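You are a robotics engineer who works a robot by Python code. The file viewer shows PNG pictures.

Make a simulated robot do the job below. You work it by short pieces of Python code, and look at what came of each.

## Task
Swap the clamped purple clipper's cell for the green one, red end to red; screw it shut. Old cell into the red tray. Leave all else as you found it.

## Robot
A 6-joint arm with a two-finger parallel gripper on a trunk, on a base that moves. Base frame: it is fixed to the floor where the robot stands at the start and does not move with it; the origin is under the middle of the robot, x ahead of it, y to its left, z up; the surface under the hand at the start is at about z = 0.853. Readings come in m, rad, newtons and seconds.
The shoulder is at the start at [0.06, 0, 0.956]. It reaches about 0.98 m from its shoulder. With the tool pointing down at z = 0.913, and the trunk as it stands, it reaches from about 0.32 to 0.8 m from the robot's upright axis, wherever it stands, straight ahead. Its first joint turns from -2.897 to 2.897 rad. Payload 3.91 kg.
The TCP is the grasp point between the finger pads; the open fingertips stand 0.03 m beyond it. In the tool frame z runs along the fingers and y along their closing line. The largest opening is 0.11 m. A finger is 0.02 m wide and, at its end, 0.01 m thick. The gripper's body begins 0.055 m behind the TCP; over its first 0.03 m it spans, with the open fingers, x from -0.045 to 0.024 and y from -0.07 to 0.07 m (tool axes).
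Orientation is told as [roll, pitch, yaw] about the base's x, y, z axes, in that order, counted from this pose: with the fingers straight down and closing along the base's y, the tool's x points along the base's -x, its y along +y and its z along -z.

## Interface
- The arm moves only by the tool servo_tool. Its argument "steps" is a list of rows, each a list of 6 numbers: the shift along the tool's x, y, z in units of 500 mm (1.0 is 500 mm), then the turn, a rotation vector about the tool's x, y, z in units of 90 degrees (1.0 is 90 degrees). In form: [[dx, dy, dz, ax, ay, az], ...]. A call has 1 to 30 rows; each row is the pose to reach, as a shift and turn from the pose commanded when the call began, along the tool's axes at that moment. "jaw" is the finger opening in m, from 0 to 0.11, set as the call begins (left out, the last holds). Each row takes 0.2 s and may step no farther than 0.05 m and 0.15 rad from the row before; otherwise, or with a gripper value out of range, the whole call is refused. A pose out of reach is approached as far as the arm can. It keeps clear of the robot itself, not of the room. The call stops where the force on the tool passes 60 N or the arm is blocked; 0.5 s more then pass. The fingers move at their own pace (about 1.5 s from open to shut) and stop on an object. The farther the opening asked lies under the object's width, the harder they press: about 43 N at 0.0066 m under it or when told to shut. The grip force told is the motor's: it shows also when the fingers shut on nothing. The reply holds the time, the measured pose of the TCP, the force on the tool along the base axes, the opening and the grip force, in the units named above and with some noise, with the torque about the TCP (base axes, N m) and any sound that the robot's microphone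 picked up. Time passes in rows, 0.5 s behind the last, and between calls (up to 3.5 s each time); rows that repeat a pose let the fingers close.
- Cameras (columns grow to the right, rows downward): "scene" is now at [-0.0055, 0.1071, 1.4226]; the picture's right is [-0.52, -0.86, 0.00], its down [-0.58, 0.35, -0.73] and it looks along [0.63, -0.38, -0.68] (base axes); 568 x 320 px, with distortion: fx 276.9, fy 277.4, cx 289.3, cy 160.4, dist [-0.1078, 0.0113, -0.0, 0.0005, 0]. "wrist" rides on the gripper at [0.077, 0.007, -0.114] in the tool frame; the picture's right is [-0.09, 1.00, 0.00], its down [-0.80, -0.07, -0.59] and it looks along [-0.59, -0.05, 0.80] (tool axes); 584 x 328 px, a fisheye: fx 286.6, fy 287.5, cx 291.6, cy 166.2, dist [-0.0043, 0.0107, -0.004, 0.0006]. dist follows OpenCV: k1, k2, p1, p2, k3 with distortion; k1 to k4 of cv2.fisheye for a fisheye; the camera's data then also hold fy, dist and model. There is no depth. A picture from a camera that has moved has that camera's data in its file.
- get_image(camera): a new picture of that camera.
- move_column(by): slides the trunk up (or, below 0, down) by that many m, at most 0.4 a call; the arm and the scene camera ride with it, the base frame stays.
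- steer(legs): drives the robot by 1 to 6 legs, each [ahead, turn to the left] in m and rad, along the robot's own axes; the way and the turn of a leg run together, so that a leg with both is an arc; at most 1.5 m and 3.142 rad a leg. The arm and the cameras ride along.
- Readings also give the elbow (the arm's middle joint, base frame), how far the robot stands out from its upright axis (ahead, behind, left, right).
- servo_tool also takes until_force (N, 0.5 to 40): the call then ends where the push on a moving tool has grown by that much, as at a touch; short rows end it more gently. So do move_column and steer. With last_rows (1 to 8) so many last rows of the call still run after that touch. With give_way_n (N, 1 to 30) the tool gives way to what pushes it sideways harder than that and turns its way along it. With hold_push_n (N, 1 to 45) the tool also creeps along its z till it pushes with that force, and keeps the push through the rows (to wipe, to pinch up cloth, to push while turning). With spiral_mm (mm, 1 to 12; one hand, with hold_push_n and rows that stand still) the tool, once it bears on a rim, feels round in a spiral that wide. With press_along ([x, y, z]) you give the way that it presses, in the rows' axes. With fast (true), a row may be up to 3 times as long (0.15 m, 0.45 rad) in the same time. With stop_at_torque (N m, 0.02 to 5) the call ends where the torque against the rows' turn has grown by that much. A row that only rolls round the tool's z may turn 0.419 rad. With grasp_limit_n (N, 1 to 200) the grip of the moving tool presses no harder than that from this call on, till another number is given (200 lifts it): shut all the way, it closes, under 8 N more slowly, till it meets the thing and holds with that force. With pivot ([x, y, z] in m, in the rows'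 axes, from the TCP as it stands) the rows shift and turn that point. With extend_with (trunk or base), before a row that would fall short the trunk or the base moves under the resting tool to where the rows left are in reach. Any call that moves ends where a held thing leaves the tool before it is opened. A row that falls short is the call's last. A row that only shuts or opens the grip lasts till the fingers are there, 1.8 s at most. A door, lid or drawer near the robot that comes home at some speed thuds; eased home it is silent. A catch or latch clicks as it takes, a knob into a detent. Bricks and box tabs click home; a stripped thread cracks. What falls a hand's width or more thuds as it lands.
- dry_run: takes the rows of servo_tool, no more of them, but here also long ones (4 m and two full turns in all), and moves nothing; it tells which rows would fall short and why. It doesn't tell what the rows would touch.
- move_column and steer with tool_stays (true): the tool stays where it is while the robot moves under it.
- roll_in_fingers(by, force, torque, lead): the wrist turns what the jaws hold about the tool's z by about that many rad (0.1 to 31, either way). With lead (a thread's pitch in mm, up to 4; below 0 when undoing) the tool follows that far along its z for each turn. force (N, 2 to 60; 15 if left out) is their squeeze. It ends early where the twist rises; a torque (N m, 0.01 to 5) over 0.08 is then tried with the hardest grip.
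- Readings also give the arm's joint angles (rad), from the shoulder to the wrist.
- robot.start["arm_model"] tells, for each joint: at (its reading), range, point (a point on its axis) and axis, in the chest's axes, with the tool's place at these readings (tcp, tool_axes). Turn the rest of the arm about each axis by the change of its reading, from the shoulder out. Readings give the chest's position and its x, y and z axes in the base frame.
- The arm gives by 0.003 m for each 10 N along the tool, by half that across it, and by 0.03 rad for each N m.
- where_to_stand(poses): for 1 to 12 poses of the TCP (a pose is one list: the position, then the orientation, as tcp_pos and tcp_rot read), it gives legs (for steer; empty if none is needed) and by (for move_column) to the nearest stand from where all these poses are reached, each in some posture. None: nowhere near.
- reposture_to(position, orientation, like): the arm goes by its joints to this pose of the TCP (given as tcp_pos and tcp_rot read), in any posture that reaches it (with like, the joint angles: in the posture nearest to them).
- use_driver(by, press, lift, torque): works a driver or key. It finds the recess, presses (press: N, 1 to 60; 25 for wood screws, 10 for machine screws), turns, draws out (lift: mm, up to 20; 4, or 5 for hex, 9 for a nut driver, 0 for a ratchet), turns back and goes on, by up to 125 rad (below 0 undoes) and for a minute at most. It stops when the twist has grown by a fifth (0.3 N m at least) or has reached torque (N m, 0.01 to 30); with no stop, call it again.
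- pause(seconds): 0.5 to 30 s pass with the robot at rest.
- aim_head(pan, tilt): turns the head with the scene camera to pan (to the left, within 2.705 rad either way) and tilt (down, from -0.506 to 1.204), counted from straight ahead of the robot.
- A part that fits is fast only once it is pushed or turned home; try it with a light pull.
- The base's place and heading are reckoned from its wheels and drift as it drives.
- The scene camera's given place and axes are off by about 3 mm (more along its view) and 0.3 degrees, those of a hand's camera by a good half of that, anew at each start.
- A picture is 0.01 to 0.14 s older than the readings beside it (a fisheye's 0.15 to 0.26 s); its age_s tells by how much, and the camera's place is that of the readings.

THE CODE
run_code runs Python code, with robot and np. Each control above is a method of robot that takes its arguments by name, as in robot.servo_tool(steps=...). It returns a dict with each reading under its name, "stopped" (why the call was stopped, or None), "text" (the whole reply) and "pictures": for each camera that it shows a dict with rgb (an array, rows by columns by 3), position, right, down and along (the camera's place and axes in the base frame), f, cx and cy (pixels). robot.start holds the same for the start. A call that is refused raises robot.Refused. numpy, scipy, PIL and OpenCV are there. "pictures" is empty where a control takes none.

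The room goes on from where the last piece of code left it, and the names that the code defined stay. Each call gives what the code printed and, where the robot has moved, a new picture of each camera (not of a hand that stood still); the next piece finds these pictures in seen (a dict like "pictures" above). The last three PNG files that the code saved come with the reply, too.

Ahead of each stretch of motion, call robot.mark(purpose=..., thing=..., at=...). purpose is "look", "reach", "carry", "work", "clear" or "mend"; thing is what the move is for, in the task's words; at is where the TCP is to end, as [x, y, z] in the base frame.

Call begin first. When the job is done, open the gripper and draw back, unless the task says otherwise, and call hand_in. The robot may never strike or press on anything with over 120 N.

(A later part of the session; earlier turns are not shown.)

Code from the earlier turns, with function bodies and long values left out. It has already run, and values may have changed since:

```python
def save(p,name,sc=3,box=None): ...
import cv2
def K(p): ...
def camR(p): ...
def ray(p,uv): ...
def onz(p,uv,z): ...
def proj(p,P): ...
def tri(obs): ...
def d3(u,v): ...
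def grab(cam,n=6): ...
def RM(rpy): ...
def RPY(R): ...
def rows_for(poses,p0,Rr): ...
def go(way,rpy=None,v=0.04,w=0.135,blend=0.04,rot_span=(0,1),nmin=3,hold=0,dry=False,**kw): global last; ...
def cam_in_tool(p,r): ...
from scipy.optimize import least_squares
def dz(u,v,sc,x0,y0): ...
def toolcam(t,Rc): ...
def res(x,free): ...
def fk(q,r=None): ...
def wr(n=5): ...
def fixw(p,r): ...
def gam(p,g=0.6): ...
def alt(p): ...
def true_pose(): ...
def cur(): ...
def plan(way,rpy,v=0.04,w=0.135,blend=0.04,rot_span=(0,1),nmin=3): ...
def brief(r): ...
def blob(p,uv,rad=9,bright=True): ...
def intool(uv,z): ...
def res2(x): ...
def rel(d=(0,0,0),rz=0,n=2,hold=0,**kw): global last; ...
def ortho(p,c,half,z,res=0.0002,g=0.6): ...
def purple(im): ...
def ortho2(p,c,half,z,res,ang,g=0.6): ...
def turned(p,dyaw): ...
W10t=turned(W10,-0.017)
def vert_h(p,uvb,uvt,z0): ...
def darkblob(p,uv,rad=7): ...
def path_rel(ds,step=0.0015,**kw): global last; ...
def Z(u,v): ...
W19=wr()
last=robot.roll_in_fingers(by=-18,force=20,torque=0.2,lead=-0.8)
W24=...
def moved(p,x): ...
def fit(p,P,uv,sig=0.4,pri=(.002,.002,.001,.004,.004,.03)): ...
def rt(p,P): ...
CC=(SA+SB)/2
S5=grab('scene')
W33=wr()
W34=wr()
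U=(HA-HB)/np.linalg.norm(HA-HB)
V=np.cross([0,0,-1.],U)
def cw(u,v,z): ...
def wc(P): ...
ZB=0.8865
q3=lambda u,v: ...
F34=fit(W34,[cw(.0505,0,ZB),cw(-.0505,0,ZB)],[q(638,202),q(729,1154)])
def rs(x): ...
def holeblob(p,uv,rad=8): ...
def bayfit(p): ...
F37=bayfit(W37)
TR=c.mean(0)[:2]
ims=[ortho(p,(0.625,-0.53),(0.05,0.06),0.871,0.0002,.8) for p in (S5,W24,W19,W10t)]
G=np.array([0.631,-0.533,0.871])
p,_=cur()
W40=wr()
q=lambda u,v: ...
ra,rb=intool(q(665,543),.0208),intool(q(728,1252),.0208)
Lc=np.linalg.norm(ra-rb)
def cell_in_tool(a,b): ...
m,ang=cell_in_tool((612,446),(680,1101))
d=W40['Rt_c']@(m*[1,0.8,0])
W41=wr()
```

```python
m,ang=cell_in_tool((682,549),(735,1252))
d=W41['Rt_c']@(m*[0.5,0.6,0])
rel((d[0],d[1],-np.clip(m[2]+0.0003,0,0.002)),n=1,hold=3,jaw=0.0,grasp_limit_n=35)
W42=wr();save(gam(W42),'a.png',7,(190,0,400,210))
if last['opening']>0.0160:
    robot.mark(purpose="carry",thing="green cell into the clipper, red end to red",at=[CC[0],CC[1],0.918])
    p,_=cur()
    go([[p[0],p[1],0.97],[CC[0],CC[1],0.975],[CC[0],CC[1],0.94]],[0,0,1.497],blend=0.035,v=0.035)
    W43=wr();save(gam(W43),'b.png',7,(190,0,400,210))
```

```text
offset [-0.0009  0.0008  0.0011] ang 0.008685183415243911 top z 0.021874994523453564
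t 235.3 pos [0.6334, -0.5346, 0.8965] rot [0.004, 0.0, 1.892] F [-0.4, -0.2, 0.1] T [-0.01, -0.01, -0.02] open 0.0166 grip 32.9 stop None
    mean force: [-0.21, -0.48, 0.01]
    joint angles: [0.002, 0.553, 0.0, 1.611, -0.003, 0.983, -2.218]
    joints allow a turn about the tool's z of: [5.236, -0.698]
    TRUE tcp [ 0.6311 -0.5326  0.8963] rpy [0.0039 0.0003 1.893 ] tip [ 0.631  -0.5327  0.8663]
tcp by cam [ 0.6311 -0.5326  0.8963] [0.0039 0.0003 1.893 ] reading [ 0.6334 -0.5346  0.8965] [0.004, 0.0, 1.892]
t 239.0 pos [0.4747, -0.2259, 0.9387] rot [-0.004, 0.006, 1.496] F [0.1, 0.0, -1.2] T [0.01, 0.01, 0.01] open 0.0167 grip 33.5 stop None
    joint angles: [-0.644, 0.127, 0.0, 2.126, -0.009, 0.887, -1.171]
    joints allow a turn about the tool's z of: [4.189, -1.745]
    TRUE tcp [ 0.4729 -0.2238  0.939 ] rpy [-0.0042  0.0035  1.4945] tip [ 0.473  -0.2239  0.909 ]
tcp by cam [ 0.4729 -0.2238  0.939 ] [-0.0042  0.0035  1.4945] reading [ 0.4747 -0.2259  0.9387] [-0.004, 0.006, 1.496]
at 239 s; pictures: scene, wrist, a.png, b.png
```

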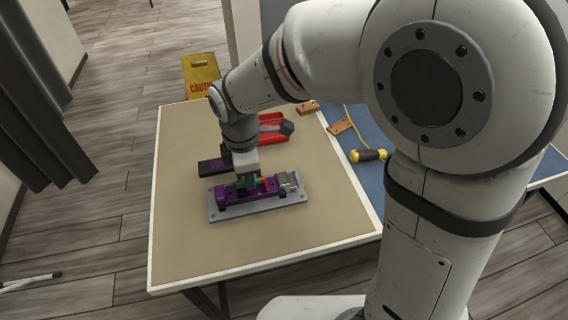

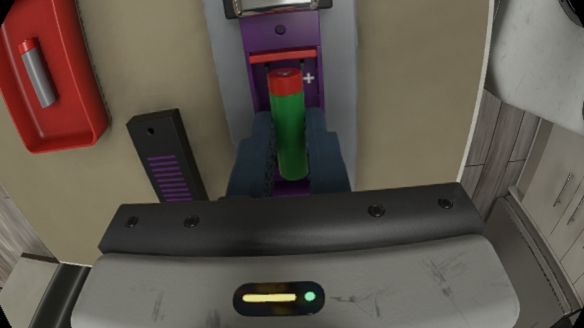

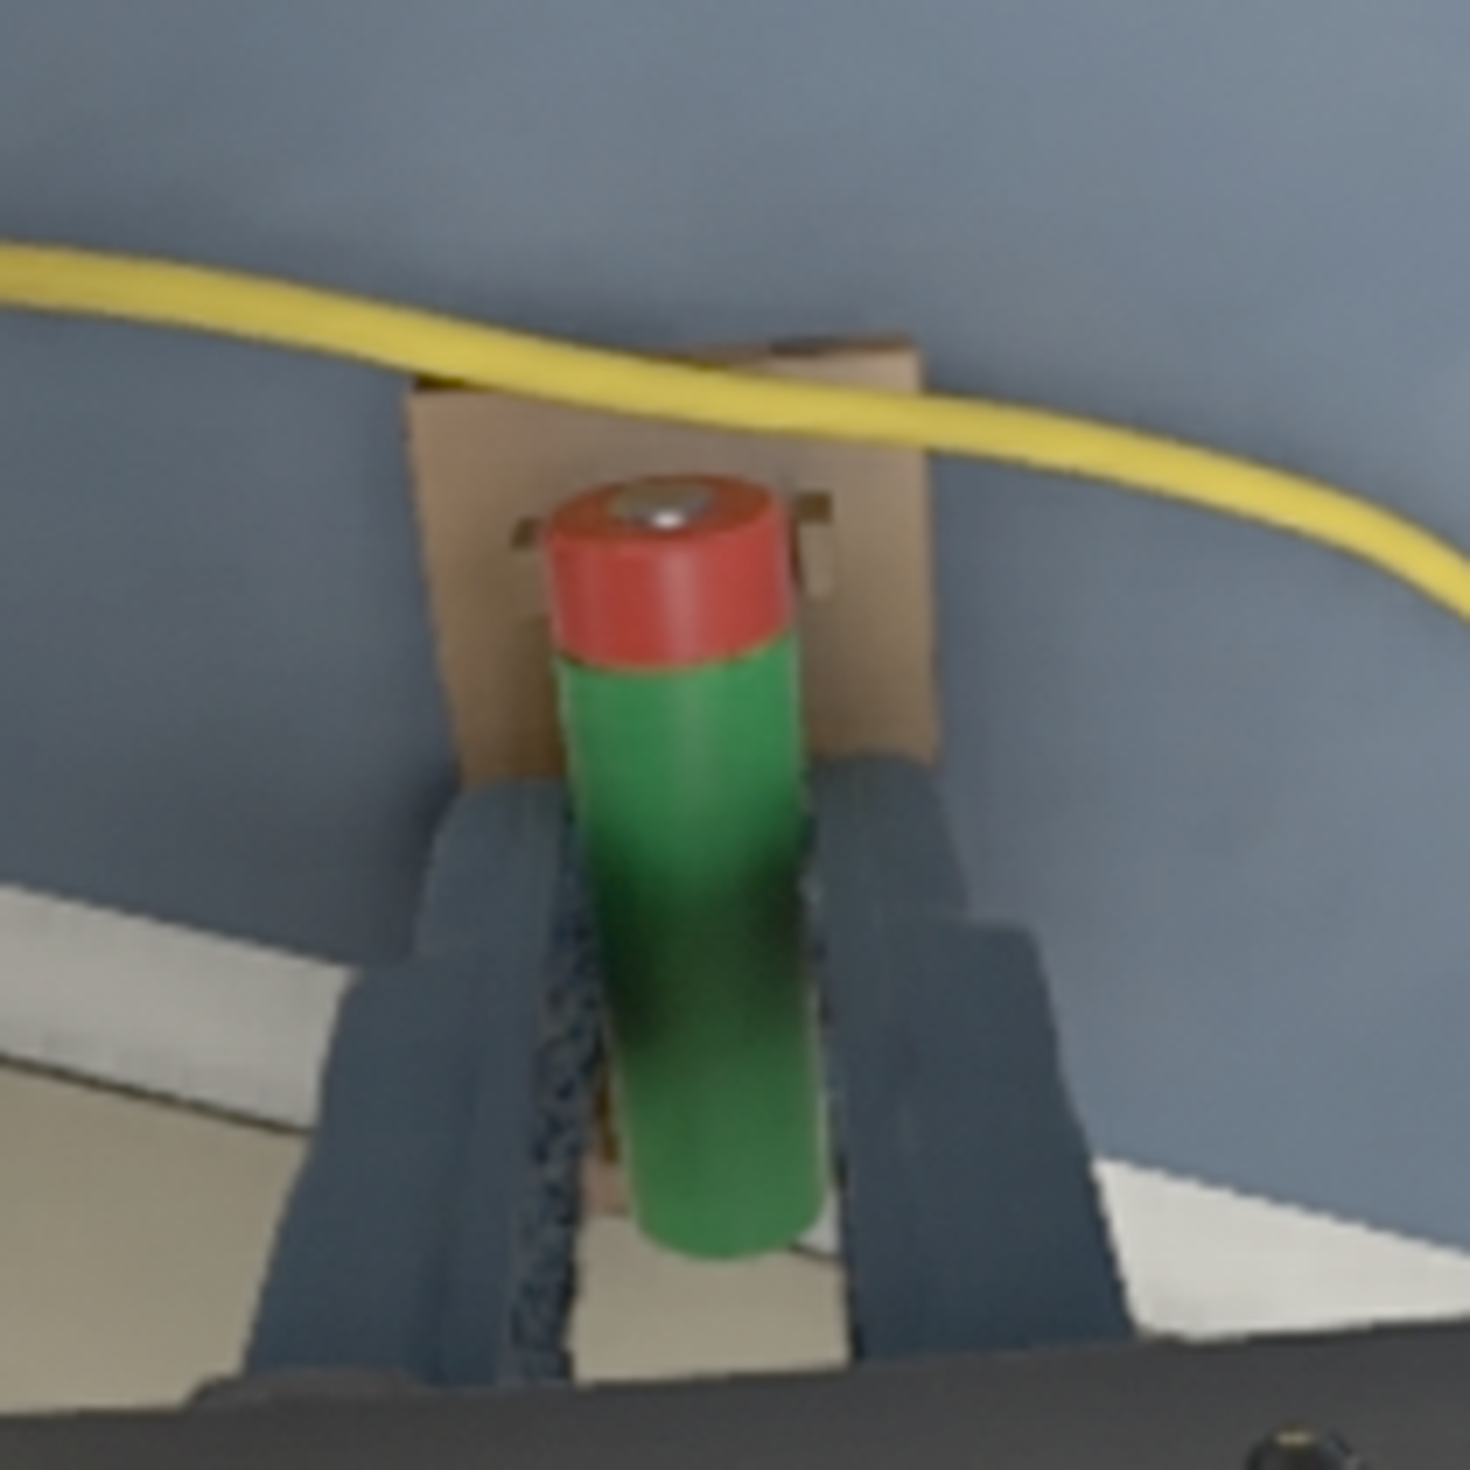

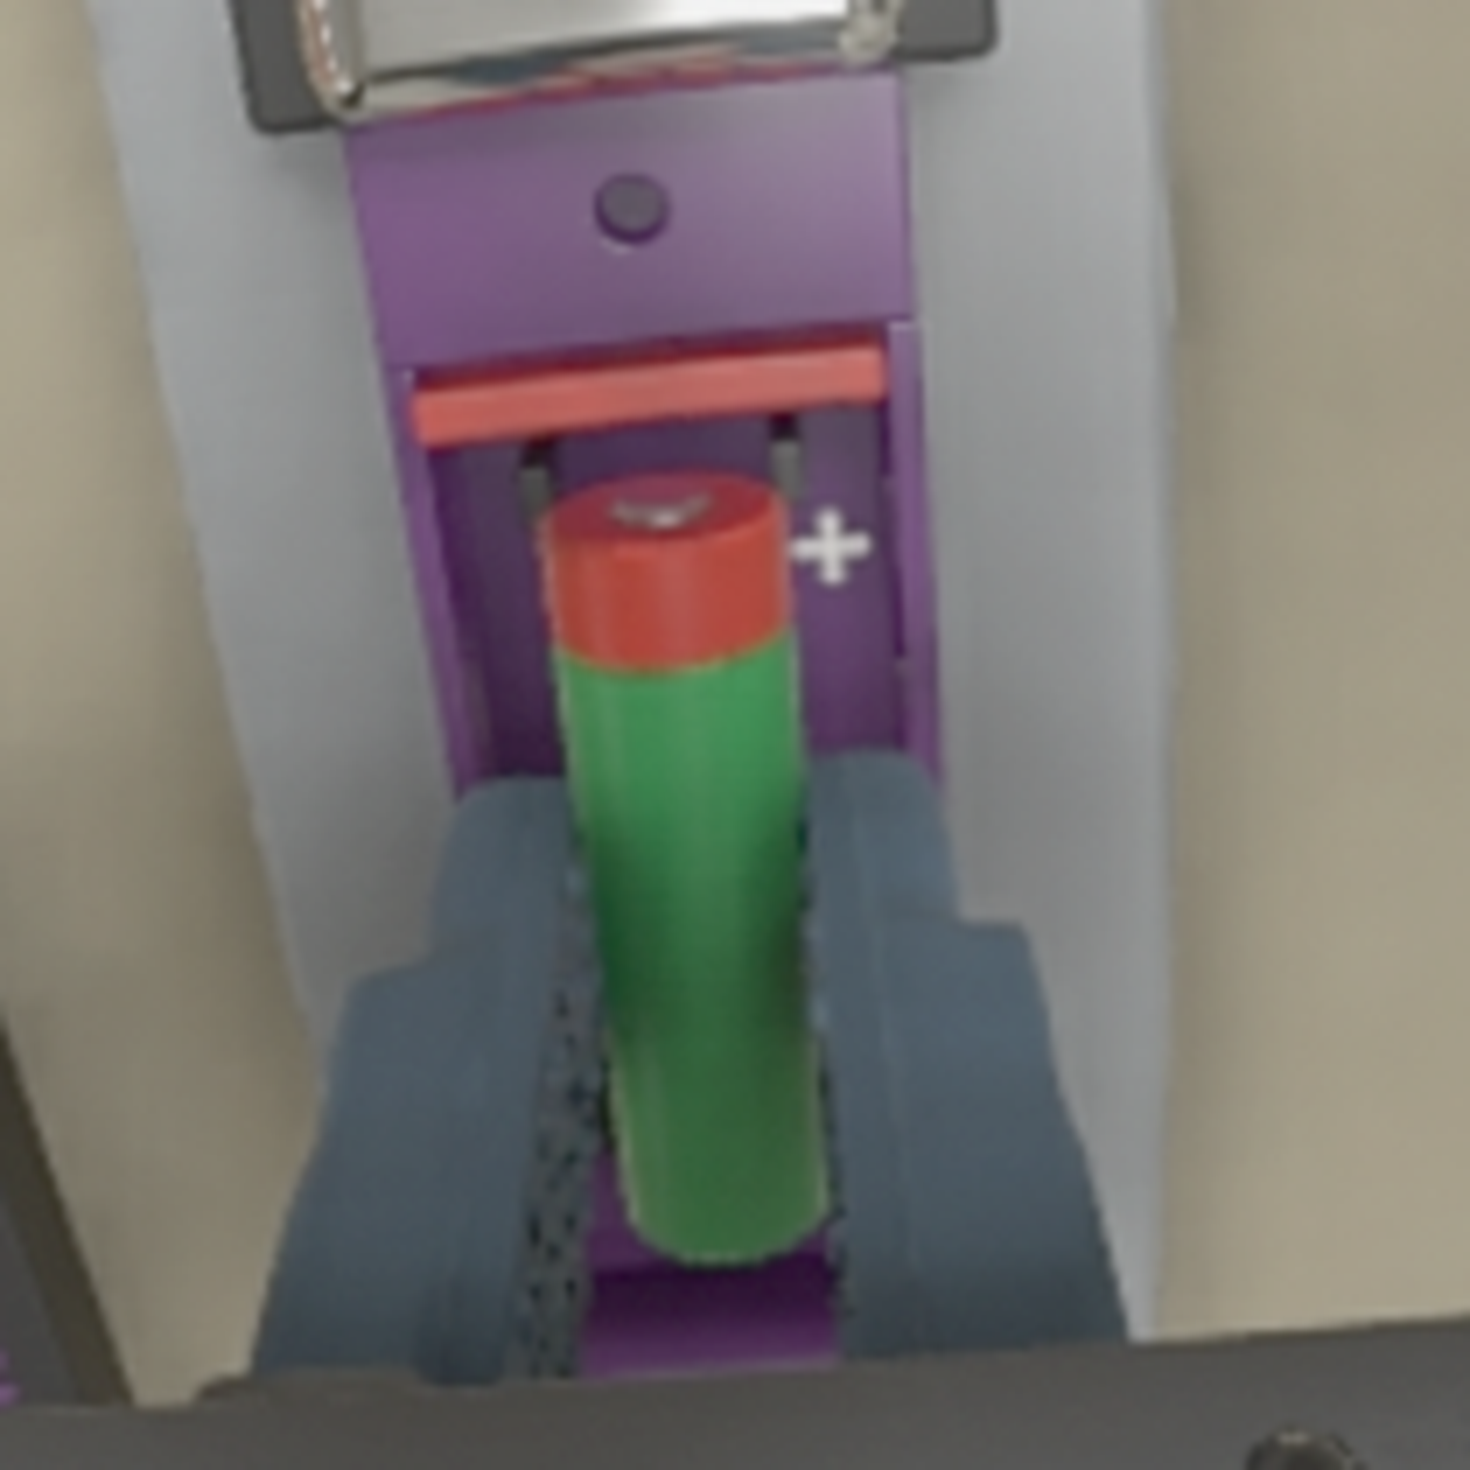

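```python
def track(ref,p,P,half=0.006,search=0.005,res=0.00015):
    a=ortho(ref,P,(half,half),P[2],res).astype('f4');b=ortho(p,P,(half+search,half+search),P[2],res).astype('f4')
    m=cv2.matchTemplate(b,a,cv2.TM_CCOEFF_NORMED);_,mx,_,(j,i)=cv2.minMaxLoc(m)
    Q=np.array([P[0]+search-i*res,P[1]+search-j*res,P[2]]);return proj(p,Q),mx
def reg(ref,p,Ps,verbose=True,thr=0.8,**kw):
    g=p
    for it in range(2):
        t=[track(ref,g,P,**kw) for P in Ps];ok=[k for k,x in enumerate(t) if x[1]>thr]
        g=fit(p,[Ps[k] for k in ok],[t[k][0] for k in ok],sig=0.25)
    print('ncc',np.round([x[1] for x in t],2));return g
def show(F): print('tcp in clipper',wc(F['tcp_c']),'tip',wc(F['tcp_c']+.03*F['Rt_c'][:,2]),'yaw err',np.arctan2(F['Rt_c'][:,0]@V,F['Rt_c'][:,0]@U),'rpy',RPY(F['Rt_c']))
q=lambda u,v:dz(u,v,7,190,0)
for n,a,b in [('clampL',(215,168),(272,123)),('clampR',(1055,85),(990,58)),('plus',(860,637),(826,535)),('redL',(395,532),(428,433)),('redR',(932,475),(884,390))]:
    X,e=tri([(F37,q(*a)),(F34,q(*b))]);print(n,wc(X),e)
LM=[cw(.0505,0,ZB),onz(F37,q(860,637),.879),onz(F37,q(395,500),.893),onz(F37,q(932,450),.893),onz(F37,q(215,168),.882),onz(F37,q(1055,85),.882),onz(F37,holeblob(F37,(139,146),6),.869),onz(F37,(157,187),.869)]
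F=reg(F37,W34,LM,half=.005);show(F);show(F34)
F43=reg(F37,W43,LM,half=.005);show(F43);show(F37)
m,ang=cell_in_tool((665,543),(728,1263))
```

```text
clampL [ 0.0596 -0.0346  0.8677] [array([0.19, 0.29]), array([-0.16, -0.26])]
clampR [0.062  0.0301 0.8906] [array([-0.21,  0.59]), array([ 0.18, -0.5 ])]
plus [0.0139 0.0146 0.8735] [array([-0.15,  0.05]), array([ 0.13, -0.04])]
redL [ 0.0314 -0.0208  0.8863] [array([0.34, 0.12]), array([-0.29, -0.11])]
redR [0.0311 0.0204 0.8837] [array([-0.4 ,  0.22]), array([ 0.35, -0.19])]
fit [-0.0004 -0.0017  0.0018  0.0009 -0.0008 -0.0033] res px [ 0.06 -0.07 -0.12  0.29  0.25  0.01 -0.16  0.08 -0.05 -0.17  0.01 -0.09 -0.33 -0.5   5.32  4.84]
fit [-0.0004 -0.0018  0.0018  0.0021 -0.0024 -0.0075] res px [ 0.02 -0.08  0.06  0.05  0.13  0.04 -0.11  0.07 -0.01  0.11 -0.02 -0.29  0.22 -0.19 -4.14  0.28]
ncc [0.98 0.98 0.98 0.98 1.   0.99 0.99 0.99]
tcp in clipper [0.0009 0.0012 0.9465] tip [0.0006 0.0012 0.9165] yaw err -0.0031681004096549203 rpy [-0.0017 -0.0078  1.5046]
tcp in clipper [0.0002 0.0011 0.9455] tip [-0.      0.0011  0.9155] yaw err -0.007994882007590772 rpy [ 0.0005 -0.0062  1.5095]
fit [-0.0011 -0.0023  0.0024  0.      0.0015 -0.0003] res px [ 0.1   0.11 -0.18  0.12  0.04 -0.2  -0.33  0.25 -0.05 -0.03  0.27 -0.46 -0.18 -0.52  2.88  5.08]
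fit [-0.001  -0.0023  0.0023  0.001  -0.0003 -0.005 ] res px [ 0.03  0.1   0.07  0.01  0.1   0.   -0.38  0.04 -0.07  0.09  0.16 -0.66  0.38 -0.18 -4.34  0.24]
ncc [0.97 0.93 0.99 0.98 1.   0.96 0.99 0.98]
tcp in clipper [-0.      0.0009  0.9413] tip [0.     0.0008 0.9113] yaw err 0.011947344679977887 rpy [-0.0044  0.0025  1.4895]
tcp in clipper [ 0.0004 -0.0005  0.9184] tip [ 0.0003 -0.0004  0.8884] yaw err 0.0026817233730497022 rpy [ 0.003  -0.0034  1.4988]
offset [ 0.0009  0.0001 -0.0026] ang 0.0013042087205692027 top z 0.018210165148094645
at 239 s; pictures: none, as the robot has not moved
```

```python
LM=LM[:7]
rel((0,0,-0.010),rz=-0.008,n=3)
W44=wr();save(gam(W44),'a.png',7,(190,0,400,210))
F44=reg(F37,W44,LM,half=.005);show(F44)
```

```text
t 239.9 pos [0.4742, -0.2241, 0.9292] rot [-0.006, 0.008, 1.504] F [-0.2, 0.1, -0.7] T [-0.02, -0.01, 0.02] open 0.0167 grip 32.3 stop None
    joint angles: [-0.644, 0.143, 0.0, 2.138, -0.009, 0.857, -1.18]
    joints allow a turn about the tool's z of: [4.189, -1.745]
    TRUE tcp [ 0.4724 -0.2252  0.9277] rpy [-0.0046  0.0045  1.505 ] tip [ 0.4726 -0.2253  0.8977]
tcp by cam [ 0.4724 -0.2252  0.9277] [-0.0046  0.0045  1.505 ] reading [ 0.4742 -0.2241  0.9292] [-0.006, 0.008, 1.504]
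fit [ 0.0003 -0.0003  0.0031 -0.0003 -0.0004 -0.0057] res px [-0.02  0.12 -0.06  0.21  0.04  0.07 -0.03 -0.13  0.05  0.06  0.08 -0.43 -0.06 -0.05]
fit [ 0.0003 -0.0003  0.0031 -0.0013  0.     -0.0048] res px [ 0.09 -0.09  0.05  0.18  0.13  0.12 -0.21 -0.04 -0.08  0.17  0.05 -0.27 -0.09 -0.11]
ncc [0.97 0.98 0.98 0.98 1.   0.98 0.99]
tcp in clipper [-0.0007  0.0001  0.9308] tip [-0.0006 -0.      0.9008] yaw err 0.001223347132451913 rpy [-0.0047  0.0058  1.5002]
at 240 s; pictures: scene, wrist, a.png
```

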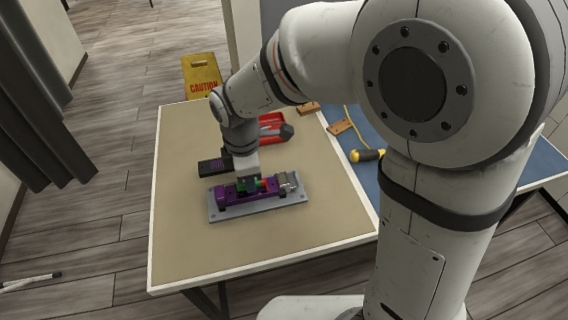

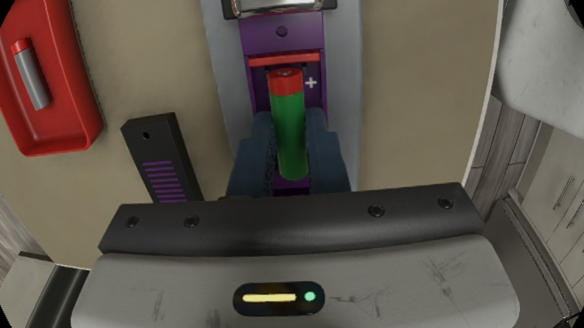

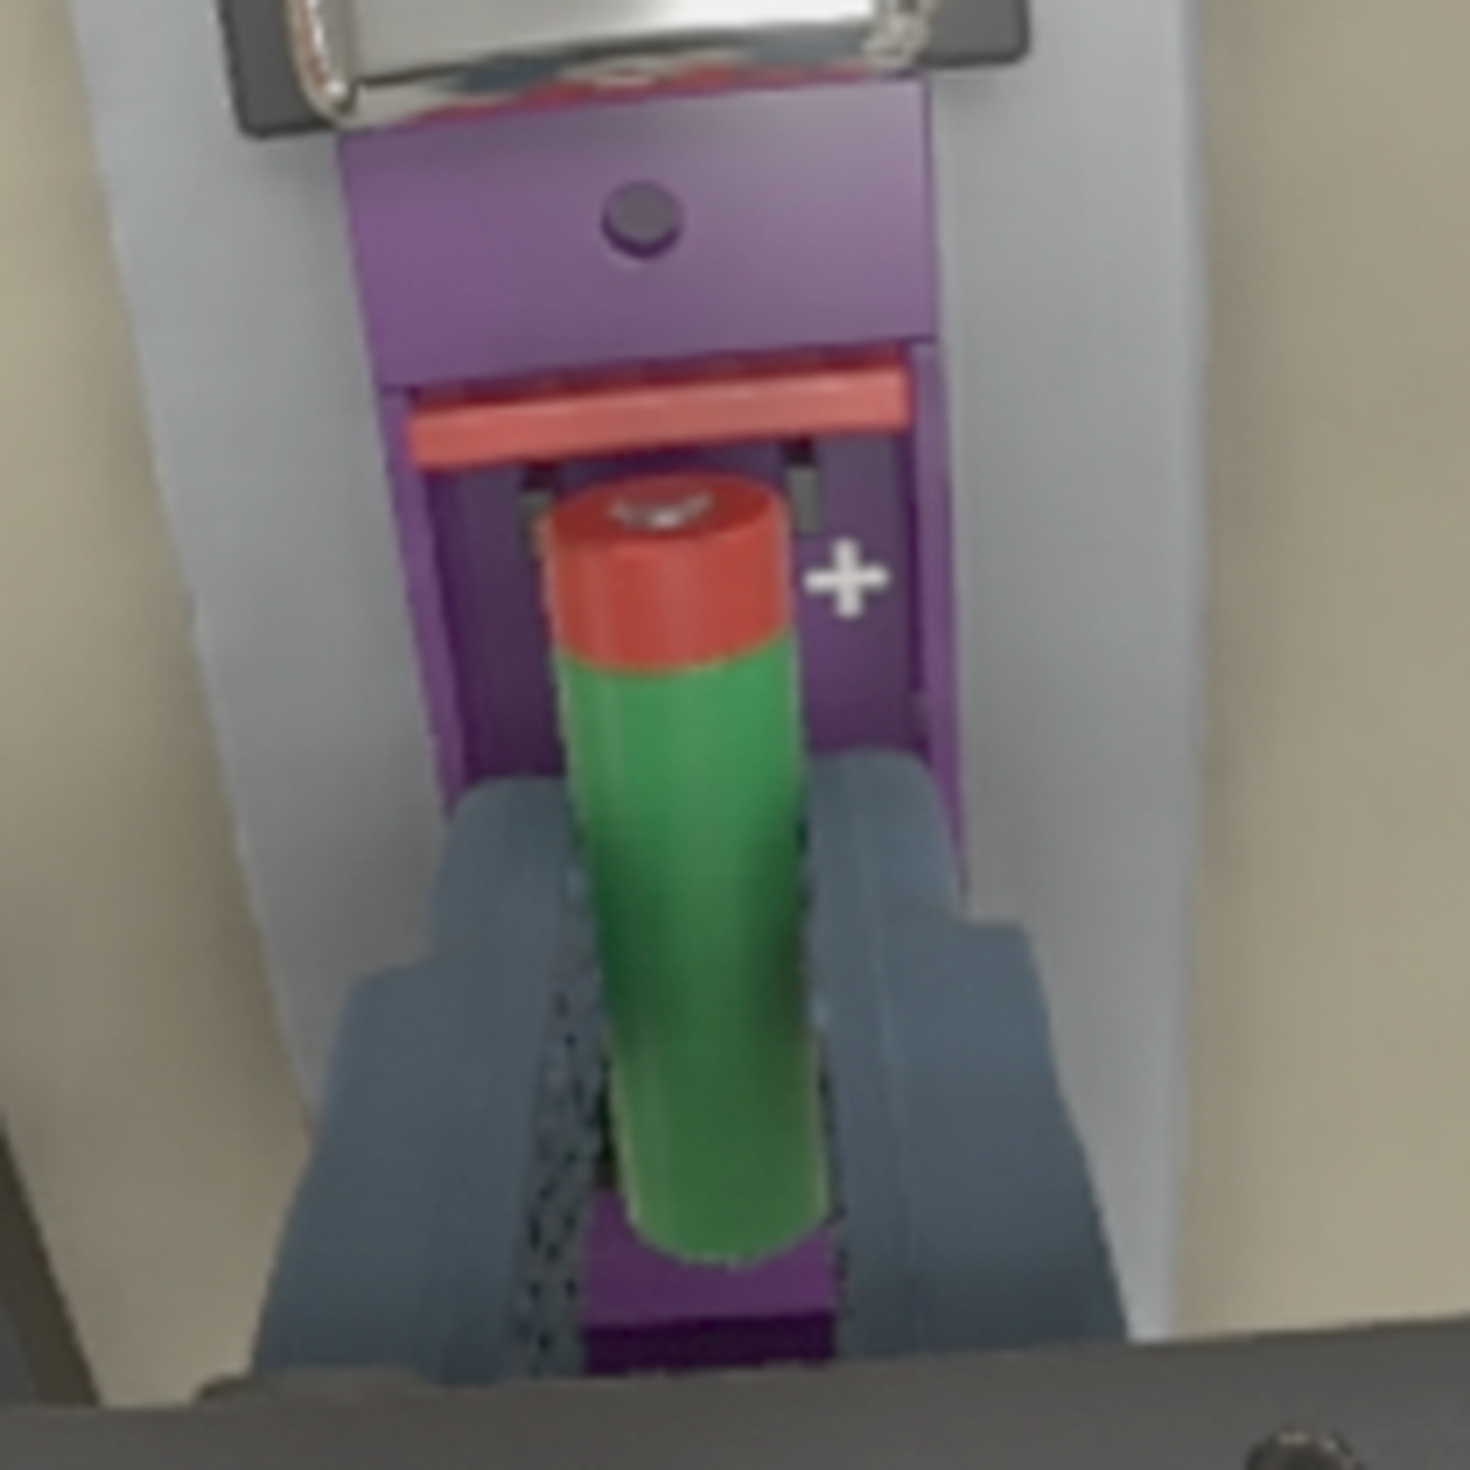

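```python
d=0.0007*U
path_rel([(d[0],d[1],-.001),(d[0],d[1],-.018)],step=.0015,until_force=5)
W45=wr();save(gam(W45),'a.png',7,(190,0,400,210))
F45=bayfit(W45)
```

```text
t 242.6 pos [0.4738, -0.2267, 0.9159] rot [-0.002, 0.003, 1.505] F [-2.4, 1.5, 0.8] T [0.05, 0.06, 0.04] open 0.0167 grip 32.1 stop stopped in row 11: the force on the tool changed by as much as was asked; the commanded pose now lies on the row's line, as far along as the tool got
    joint angles: [-0.641, 0.164, 0.0, 2.154, -0.005, 0.824, -1.187]
    joints allow a turn about the tool's z of: [4.189, -1.745]
    stopped in row 11: the force on the tool changed by as much as was asked; the commanded pose now lies on the row's line, as far along as the tool got
    TRUE tcp [ 0.4729 -0.2266  0.9153] rpy [-0.0027  0.0045  1.5077] tip [ 0.473  -0.2268  0.8853]
tcp by cam [ 0.4729 -0.2266  0.9153] [-0.0027  0.0045  1.5077] reading [ 0.4738 -0.2267  0.9159] [-0.002, 0.003, 1.505]
[array([281.0686,  37.597 ]), array([296.8832, 189.9989])]
fit [ 0.0002  0.0002  0.0018  0.0011 -0.0001 -0.0064] res px [-0.01 -0.11  0.    0.2 ]
tcp in clipper [ 0.0002 -0.0003  0.9171] tip [ 0.0003 -0.0004  0.8871] yaw err 0.00022660208609096775
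at 243 s; pictures: scene, wrist, a.png
```

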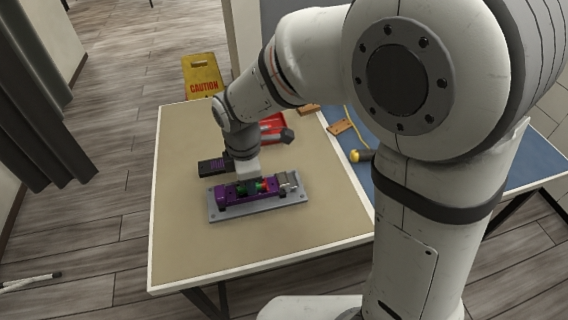

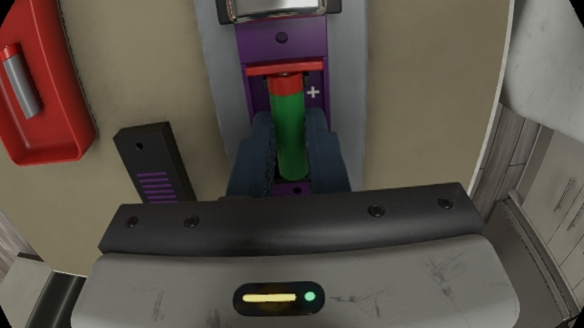

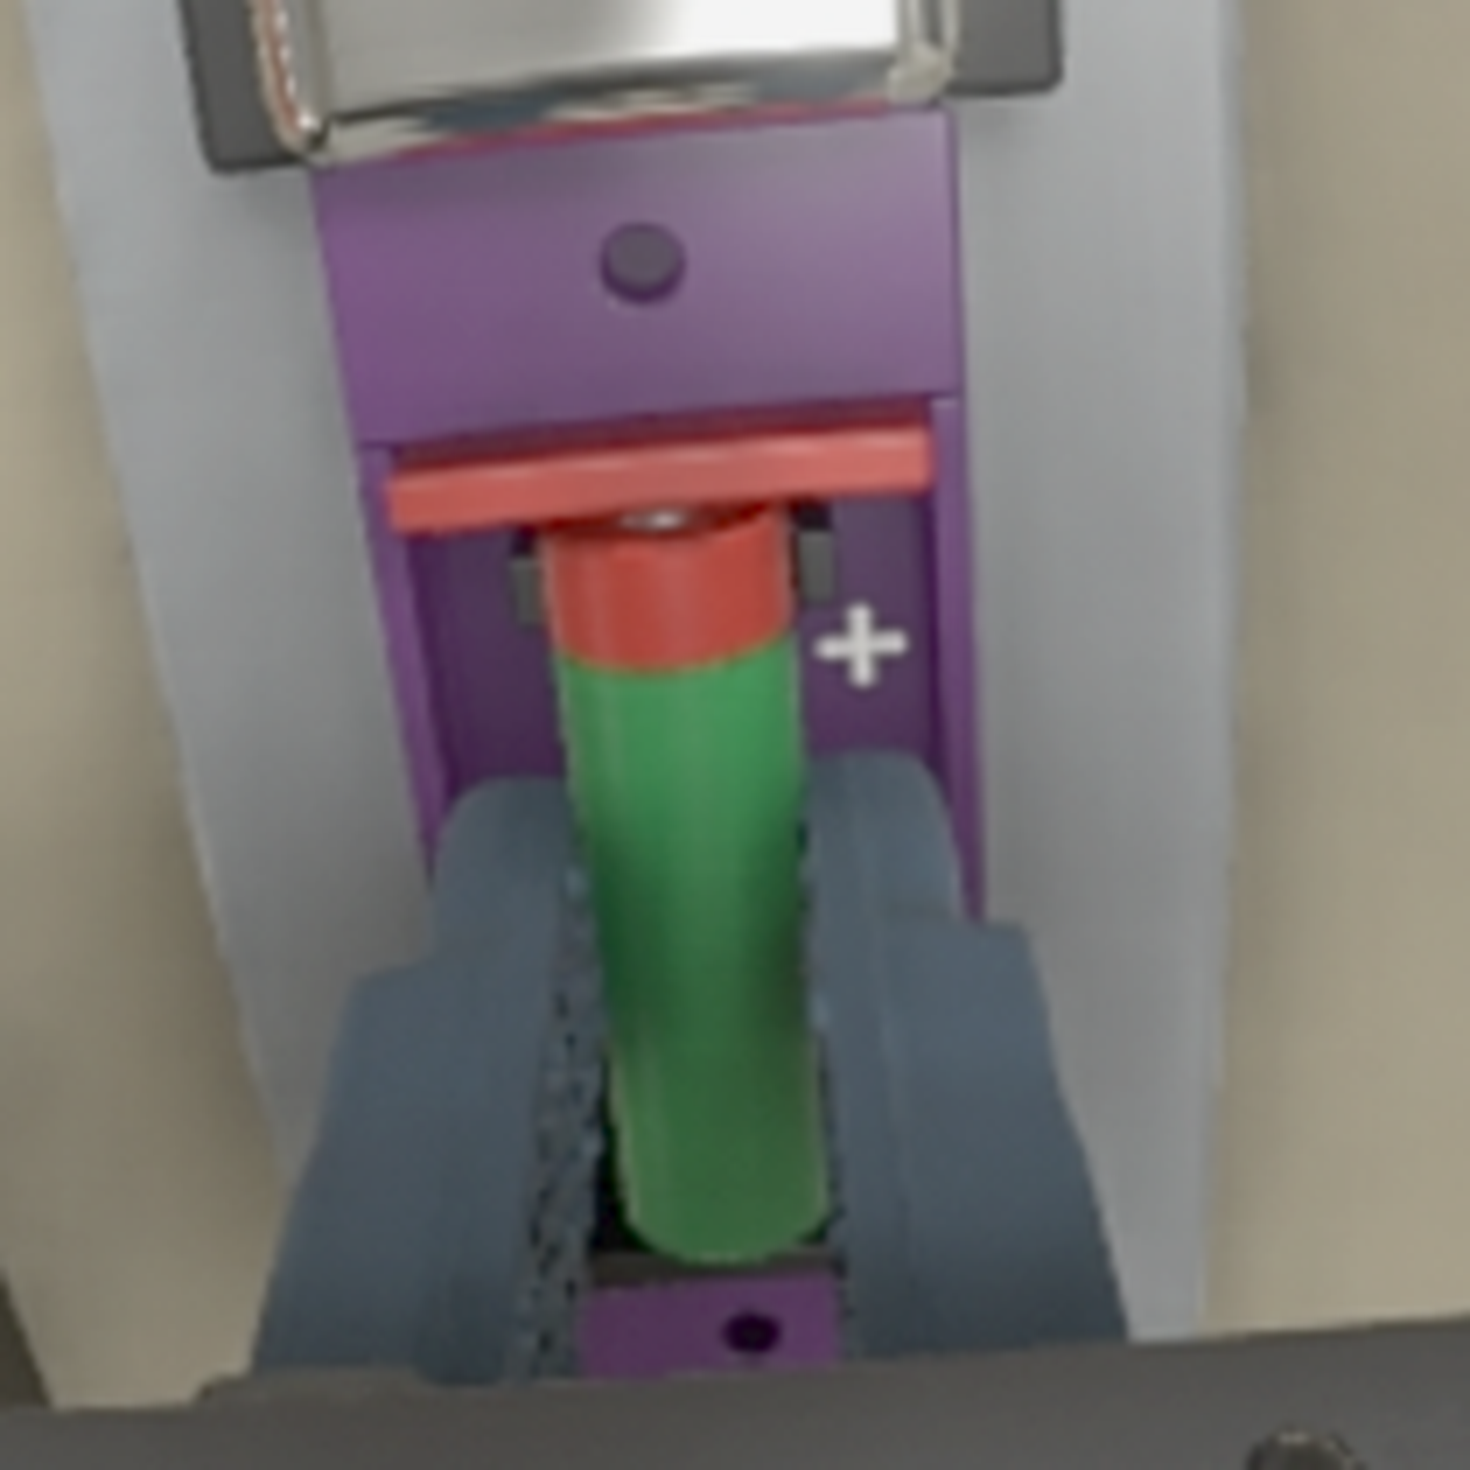

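```python
robot.mark(purpose="work",thing="green cell: press it home in the clipper",at=[CC[0],CC[1],0.915])
rel((-0.0003,0,-0.005),n=5,hold=2,until_force=20)
W46=wr();save(gam(W46),'a.png',7,(190,0,400,210))
F46=bayfit(W46)
```

```text
t 244.1 pos [0.4734, -0.2244, 0.9142] rot [-0.004, 0.002, 1.506] F [-2.8, 4.3, 8.9] T [0.09, 0.09, 0.0] open 0.0167 grip 32.4 stop None
    mean force: [-2.54, 4.68, 7.57]
    joint angles: [-0.642, 0.166, 0.0, 2.157, -0.003, 0.815, -1.187]
    joints allow a turn about the tool's z of: [4.189, -1.745]
    heard: snap
    TRUE tcp [ 0.4721 -0.2255  0.9144] rpy [-0.0052  0.0034  1.5067] tip [ 0.4722 -0.2256  0.8844]
tcp by cam [ 0.4721 -0.2255  0.9144] [-0.0052  0.0034  1.5067] reading [ 0.4734 -0.2244  0.9142] [-0.004, 0.002, 1.506]
[array([280.1292,  36.9187]), array([296.2071, 190.7839])]
fit [ 0.0006 -0.0002  0.0011  0.0009 -0.0001 -0.0047] res px [-0.01 -0.1  -0.    0.17]
tcp in clipper [-0.0004  0.0001  0.9155] tip [-0.0004 -0.      0.8855] yaw err -0.0005601787205652878
at 244 s; pictures: scene, wrist, a.png
```

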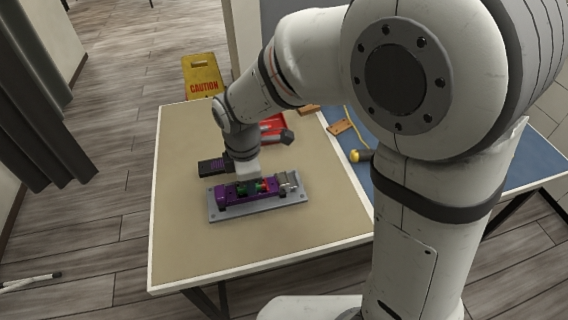

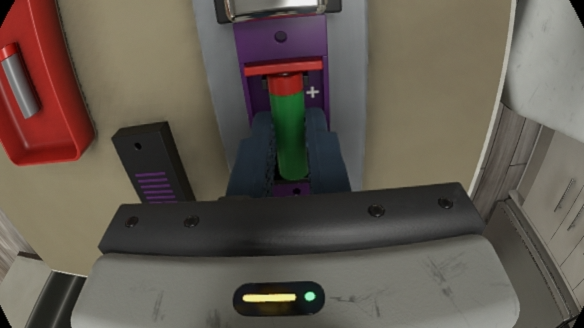

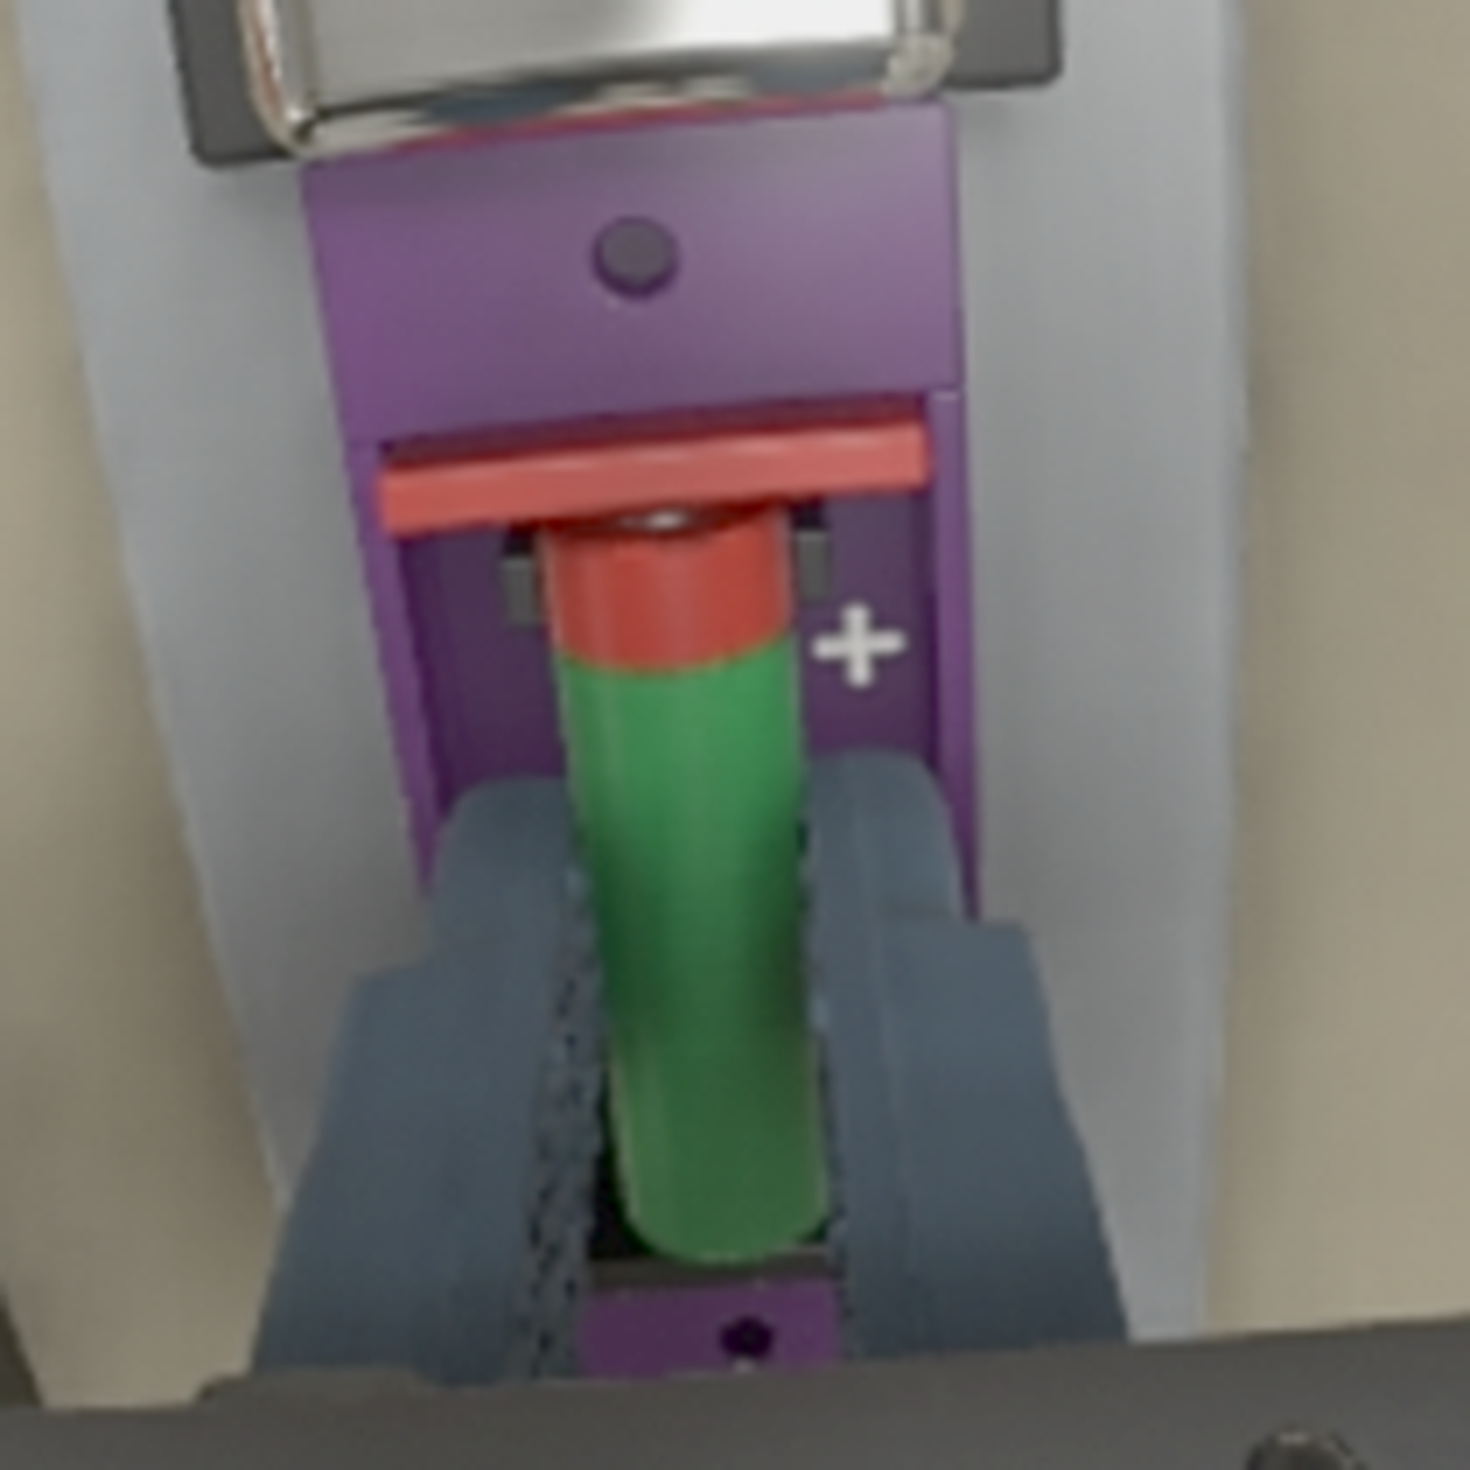

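```python
rel((-0.0002,0.0004,0.004),n=3,hold=3)
W47=wr();F47=bayfit(W47)
```

```text
t 245.4 pos [0.4734, -0.2244, 0.9142] rot [-0.004, 0.002, 1.506] F [-1.0, 7.0, 0.6] T [0.16, 0.04, 0.06] open 0.0167 grip 32.1 stop None
    mean force: [-1.79, 6.39, 0.03]
    joint angles: [-0.641, 0.164, 0.0, 2.159, -0.003, 0.815, -1.189]
    joints allow a turn about the tool's z of: [4.189, -1.745]
    TRUE tcp [ 0.4721 -0.2255  0.9143] rpy [-0.0049  0.0027  1.5066] tip [ 0.4722 -0.2256  0.8843]
tcp by cam [ 0.4721 -0.2255  0.9143] [-0.0049  0.0027  1.5066] reading [ 0.4734 -0.2244  0.9142] [-0.004, 0.002, 1.506]
[array([280.1218,  36.9449]), array([296.1799, 190.8739])]
fit [ 0.0006 -0.0002  0.001   0.0009 -0.0001 -0.0043] res px [-0.01 -0.09 -0.    0.16]
tcp in clipper [-0.0004  0.0001  0.9154] tip [-0.0004 -0.      0.8854] yaw err -0.0007910010560503269
at 245 s; pictures: scene, wrist
```

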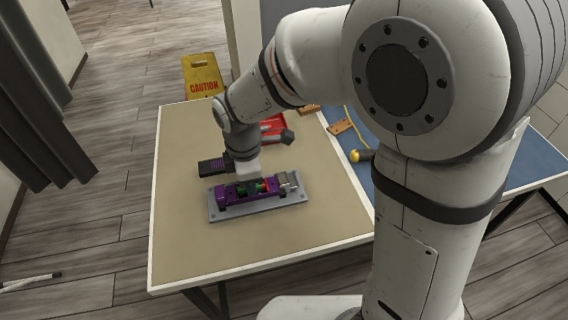

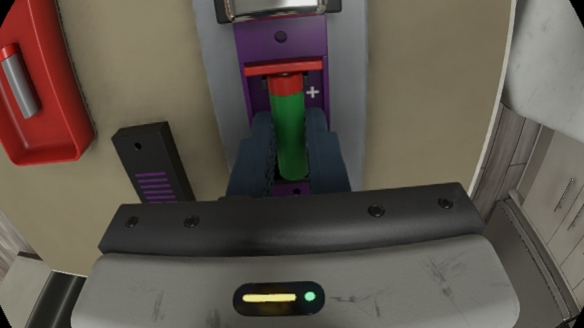

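```python
rel((-0.0002,0.001,0.0012),n=1,hold=3)
W47=wr();F47=bayfit(W47)
```

```text
t 246.3 pos [0.4734, -0.2244, 0.9142] rot [-0.004, 0.002, 1.506] F [1.0, 3.2, -4.4] T [0.12, -0.02, 0.0] open 0.0167 grip 32.6 stop None
    mean force: [0.64, 2.88, -4.46]
    joint angles: [-0.642, 0.162, 0.0, 2.159, -0.005, 0.815, -1.185]
    joints allow a turn about the tool's z of: [4.189, -1.745]
    TRUE tcp [ 0.472  -0.2255  0.9144] rpy [-0.0051  0.0037  1.5064] tip [ 0.4721 -0.2256  0.8844]
tcp by cam [ 0.472  -0.2255  0.9144] [-0.0051  0.0037  1.5064] reading [ 0.4734 -0.2244  0.9142] [-0.004, 0.002, 1.506]
[array([280.1413,  36.9151]), array([296.2175, 190.7842])]
fit [ 0.0007 -0.0003  0.0012  0.0009 -0.0001 -0.0044] res px [-0.01 -0.1  -0.    0.17]
tcp in clipper [-0.0004  0.0001  0.9155] tip [-0.0004 -0.      0.8855] yaw err -0.0005363099414554252
at 246 s; pictures: scene, wrist
```

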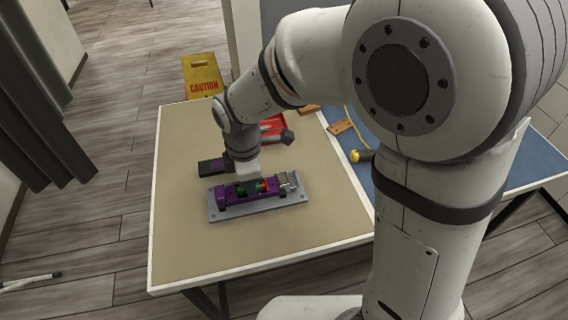

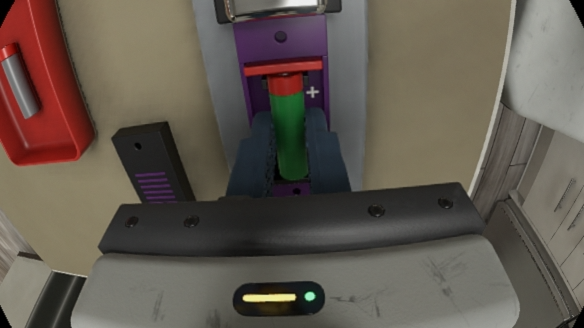

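```python
robot.mark(purpose="clear",thing="green cell in the clipper",at=[CC[0],CC[1],0.935])
rel(n=1,jaw=0.0202,grasp_limit_n=200)
rel((0,0,0.018),n=3,until_force=6)
W48=wr();save(gam(W48),'a.png',7,(190,0,400,210))
if not last['stopped'] and 'heard' not in last['text']:
    PK=W33['tcp_c']
    robot.mark(purpose="reach",thing="the clipper's cover",at=list(PK))
    p,_=cur()
    go([[p[0],p[1],0.955],[PK[0],PK[1],0.95],[PK[0]-.0005,PK[1]-.0005,0.908]],[0,0,1.502],blend=0.035,jaw=0.058)
    W49=wr();save(gam(W49),'b.png',7,(190,0,400,210))
```

```text
t 247.3 pos [0.4733, -0.2243, 0.9142] rot [-0.004, 0.002, 1.506] F [-0.7, -0.4, 1.1] T [0.05, -0.04, 0.01] open 0.0193 grip 0.1 stop None
    mean force: [-0.56, -0.33, 0.73]
    joint angles: [-0.642, 0.164, 0.0, 2.157, -0.005, 0.815, -1.187]
    joints allow a turn about the tool's z of: [4.189, -1.745]
    TRUE tcp [ 0.472  -0.2255  0.9143] rpy [-0.005   0.0032  1.5072] tip [ 0.4722 -0.2256  0.8843]
t 248.2 pos [0.4734, -0.225, 0.916] rot [-0.006, 0.002, 1.51] F [-1.8, -1.3, 6.2] T [0.01, -0.02, 0.03] open 0.0193 grip 0.1 stop stopped in row 2: the force on the tool changed by as much as was asked; the commanded pose now lies on the row's line, as far along as the tool got
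    joint angles: [-0.644, 0.161, 0.0, 2.155, -0.005, 0.82, -1.185]
    joints allow a turn about the tool's z of: [4.189, -1.745]
    stopped in row 2: the force on the tool changed by as much as was asked; the commanded pose now lies on the row's line, as far along as the tool got
    TRUE tcp [ 0.4727 -0.2246  0.917 ] rpy [-0.0066  0.0005  1.5088] tip [ 0.4729 -0.2246  0.887 ]
tcp by cam [ 0.4727 -0.2246  0.917 ] [-0.0066  0.0005  1.5088] reading [ 0.4734 -0.225   0.916 ] [-0.006, 0.002, 1.51]
at 248 s; pictures: scene, wrist, a.png
```

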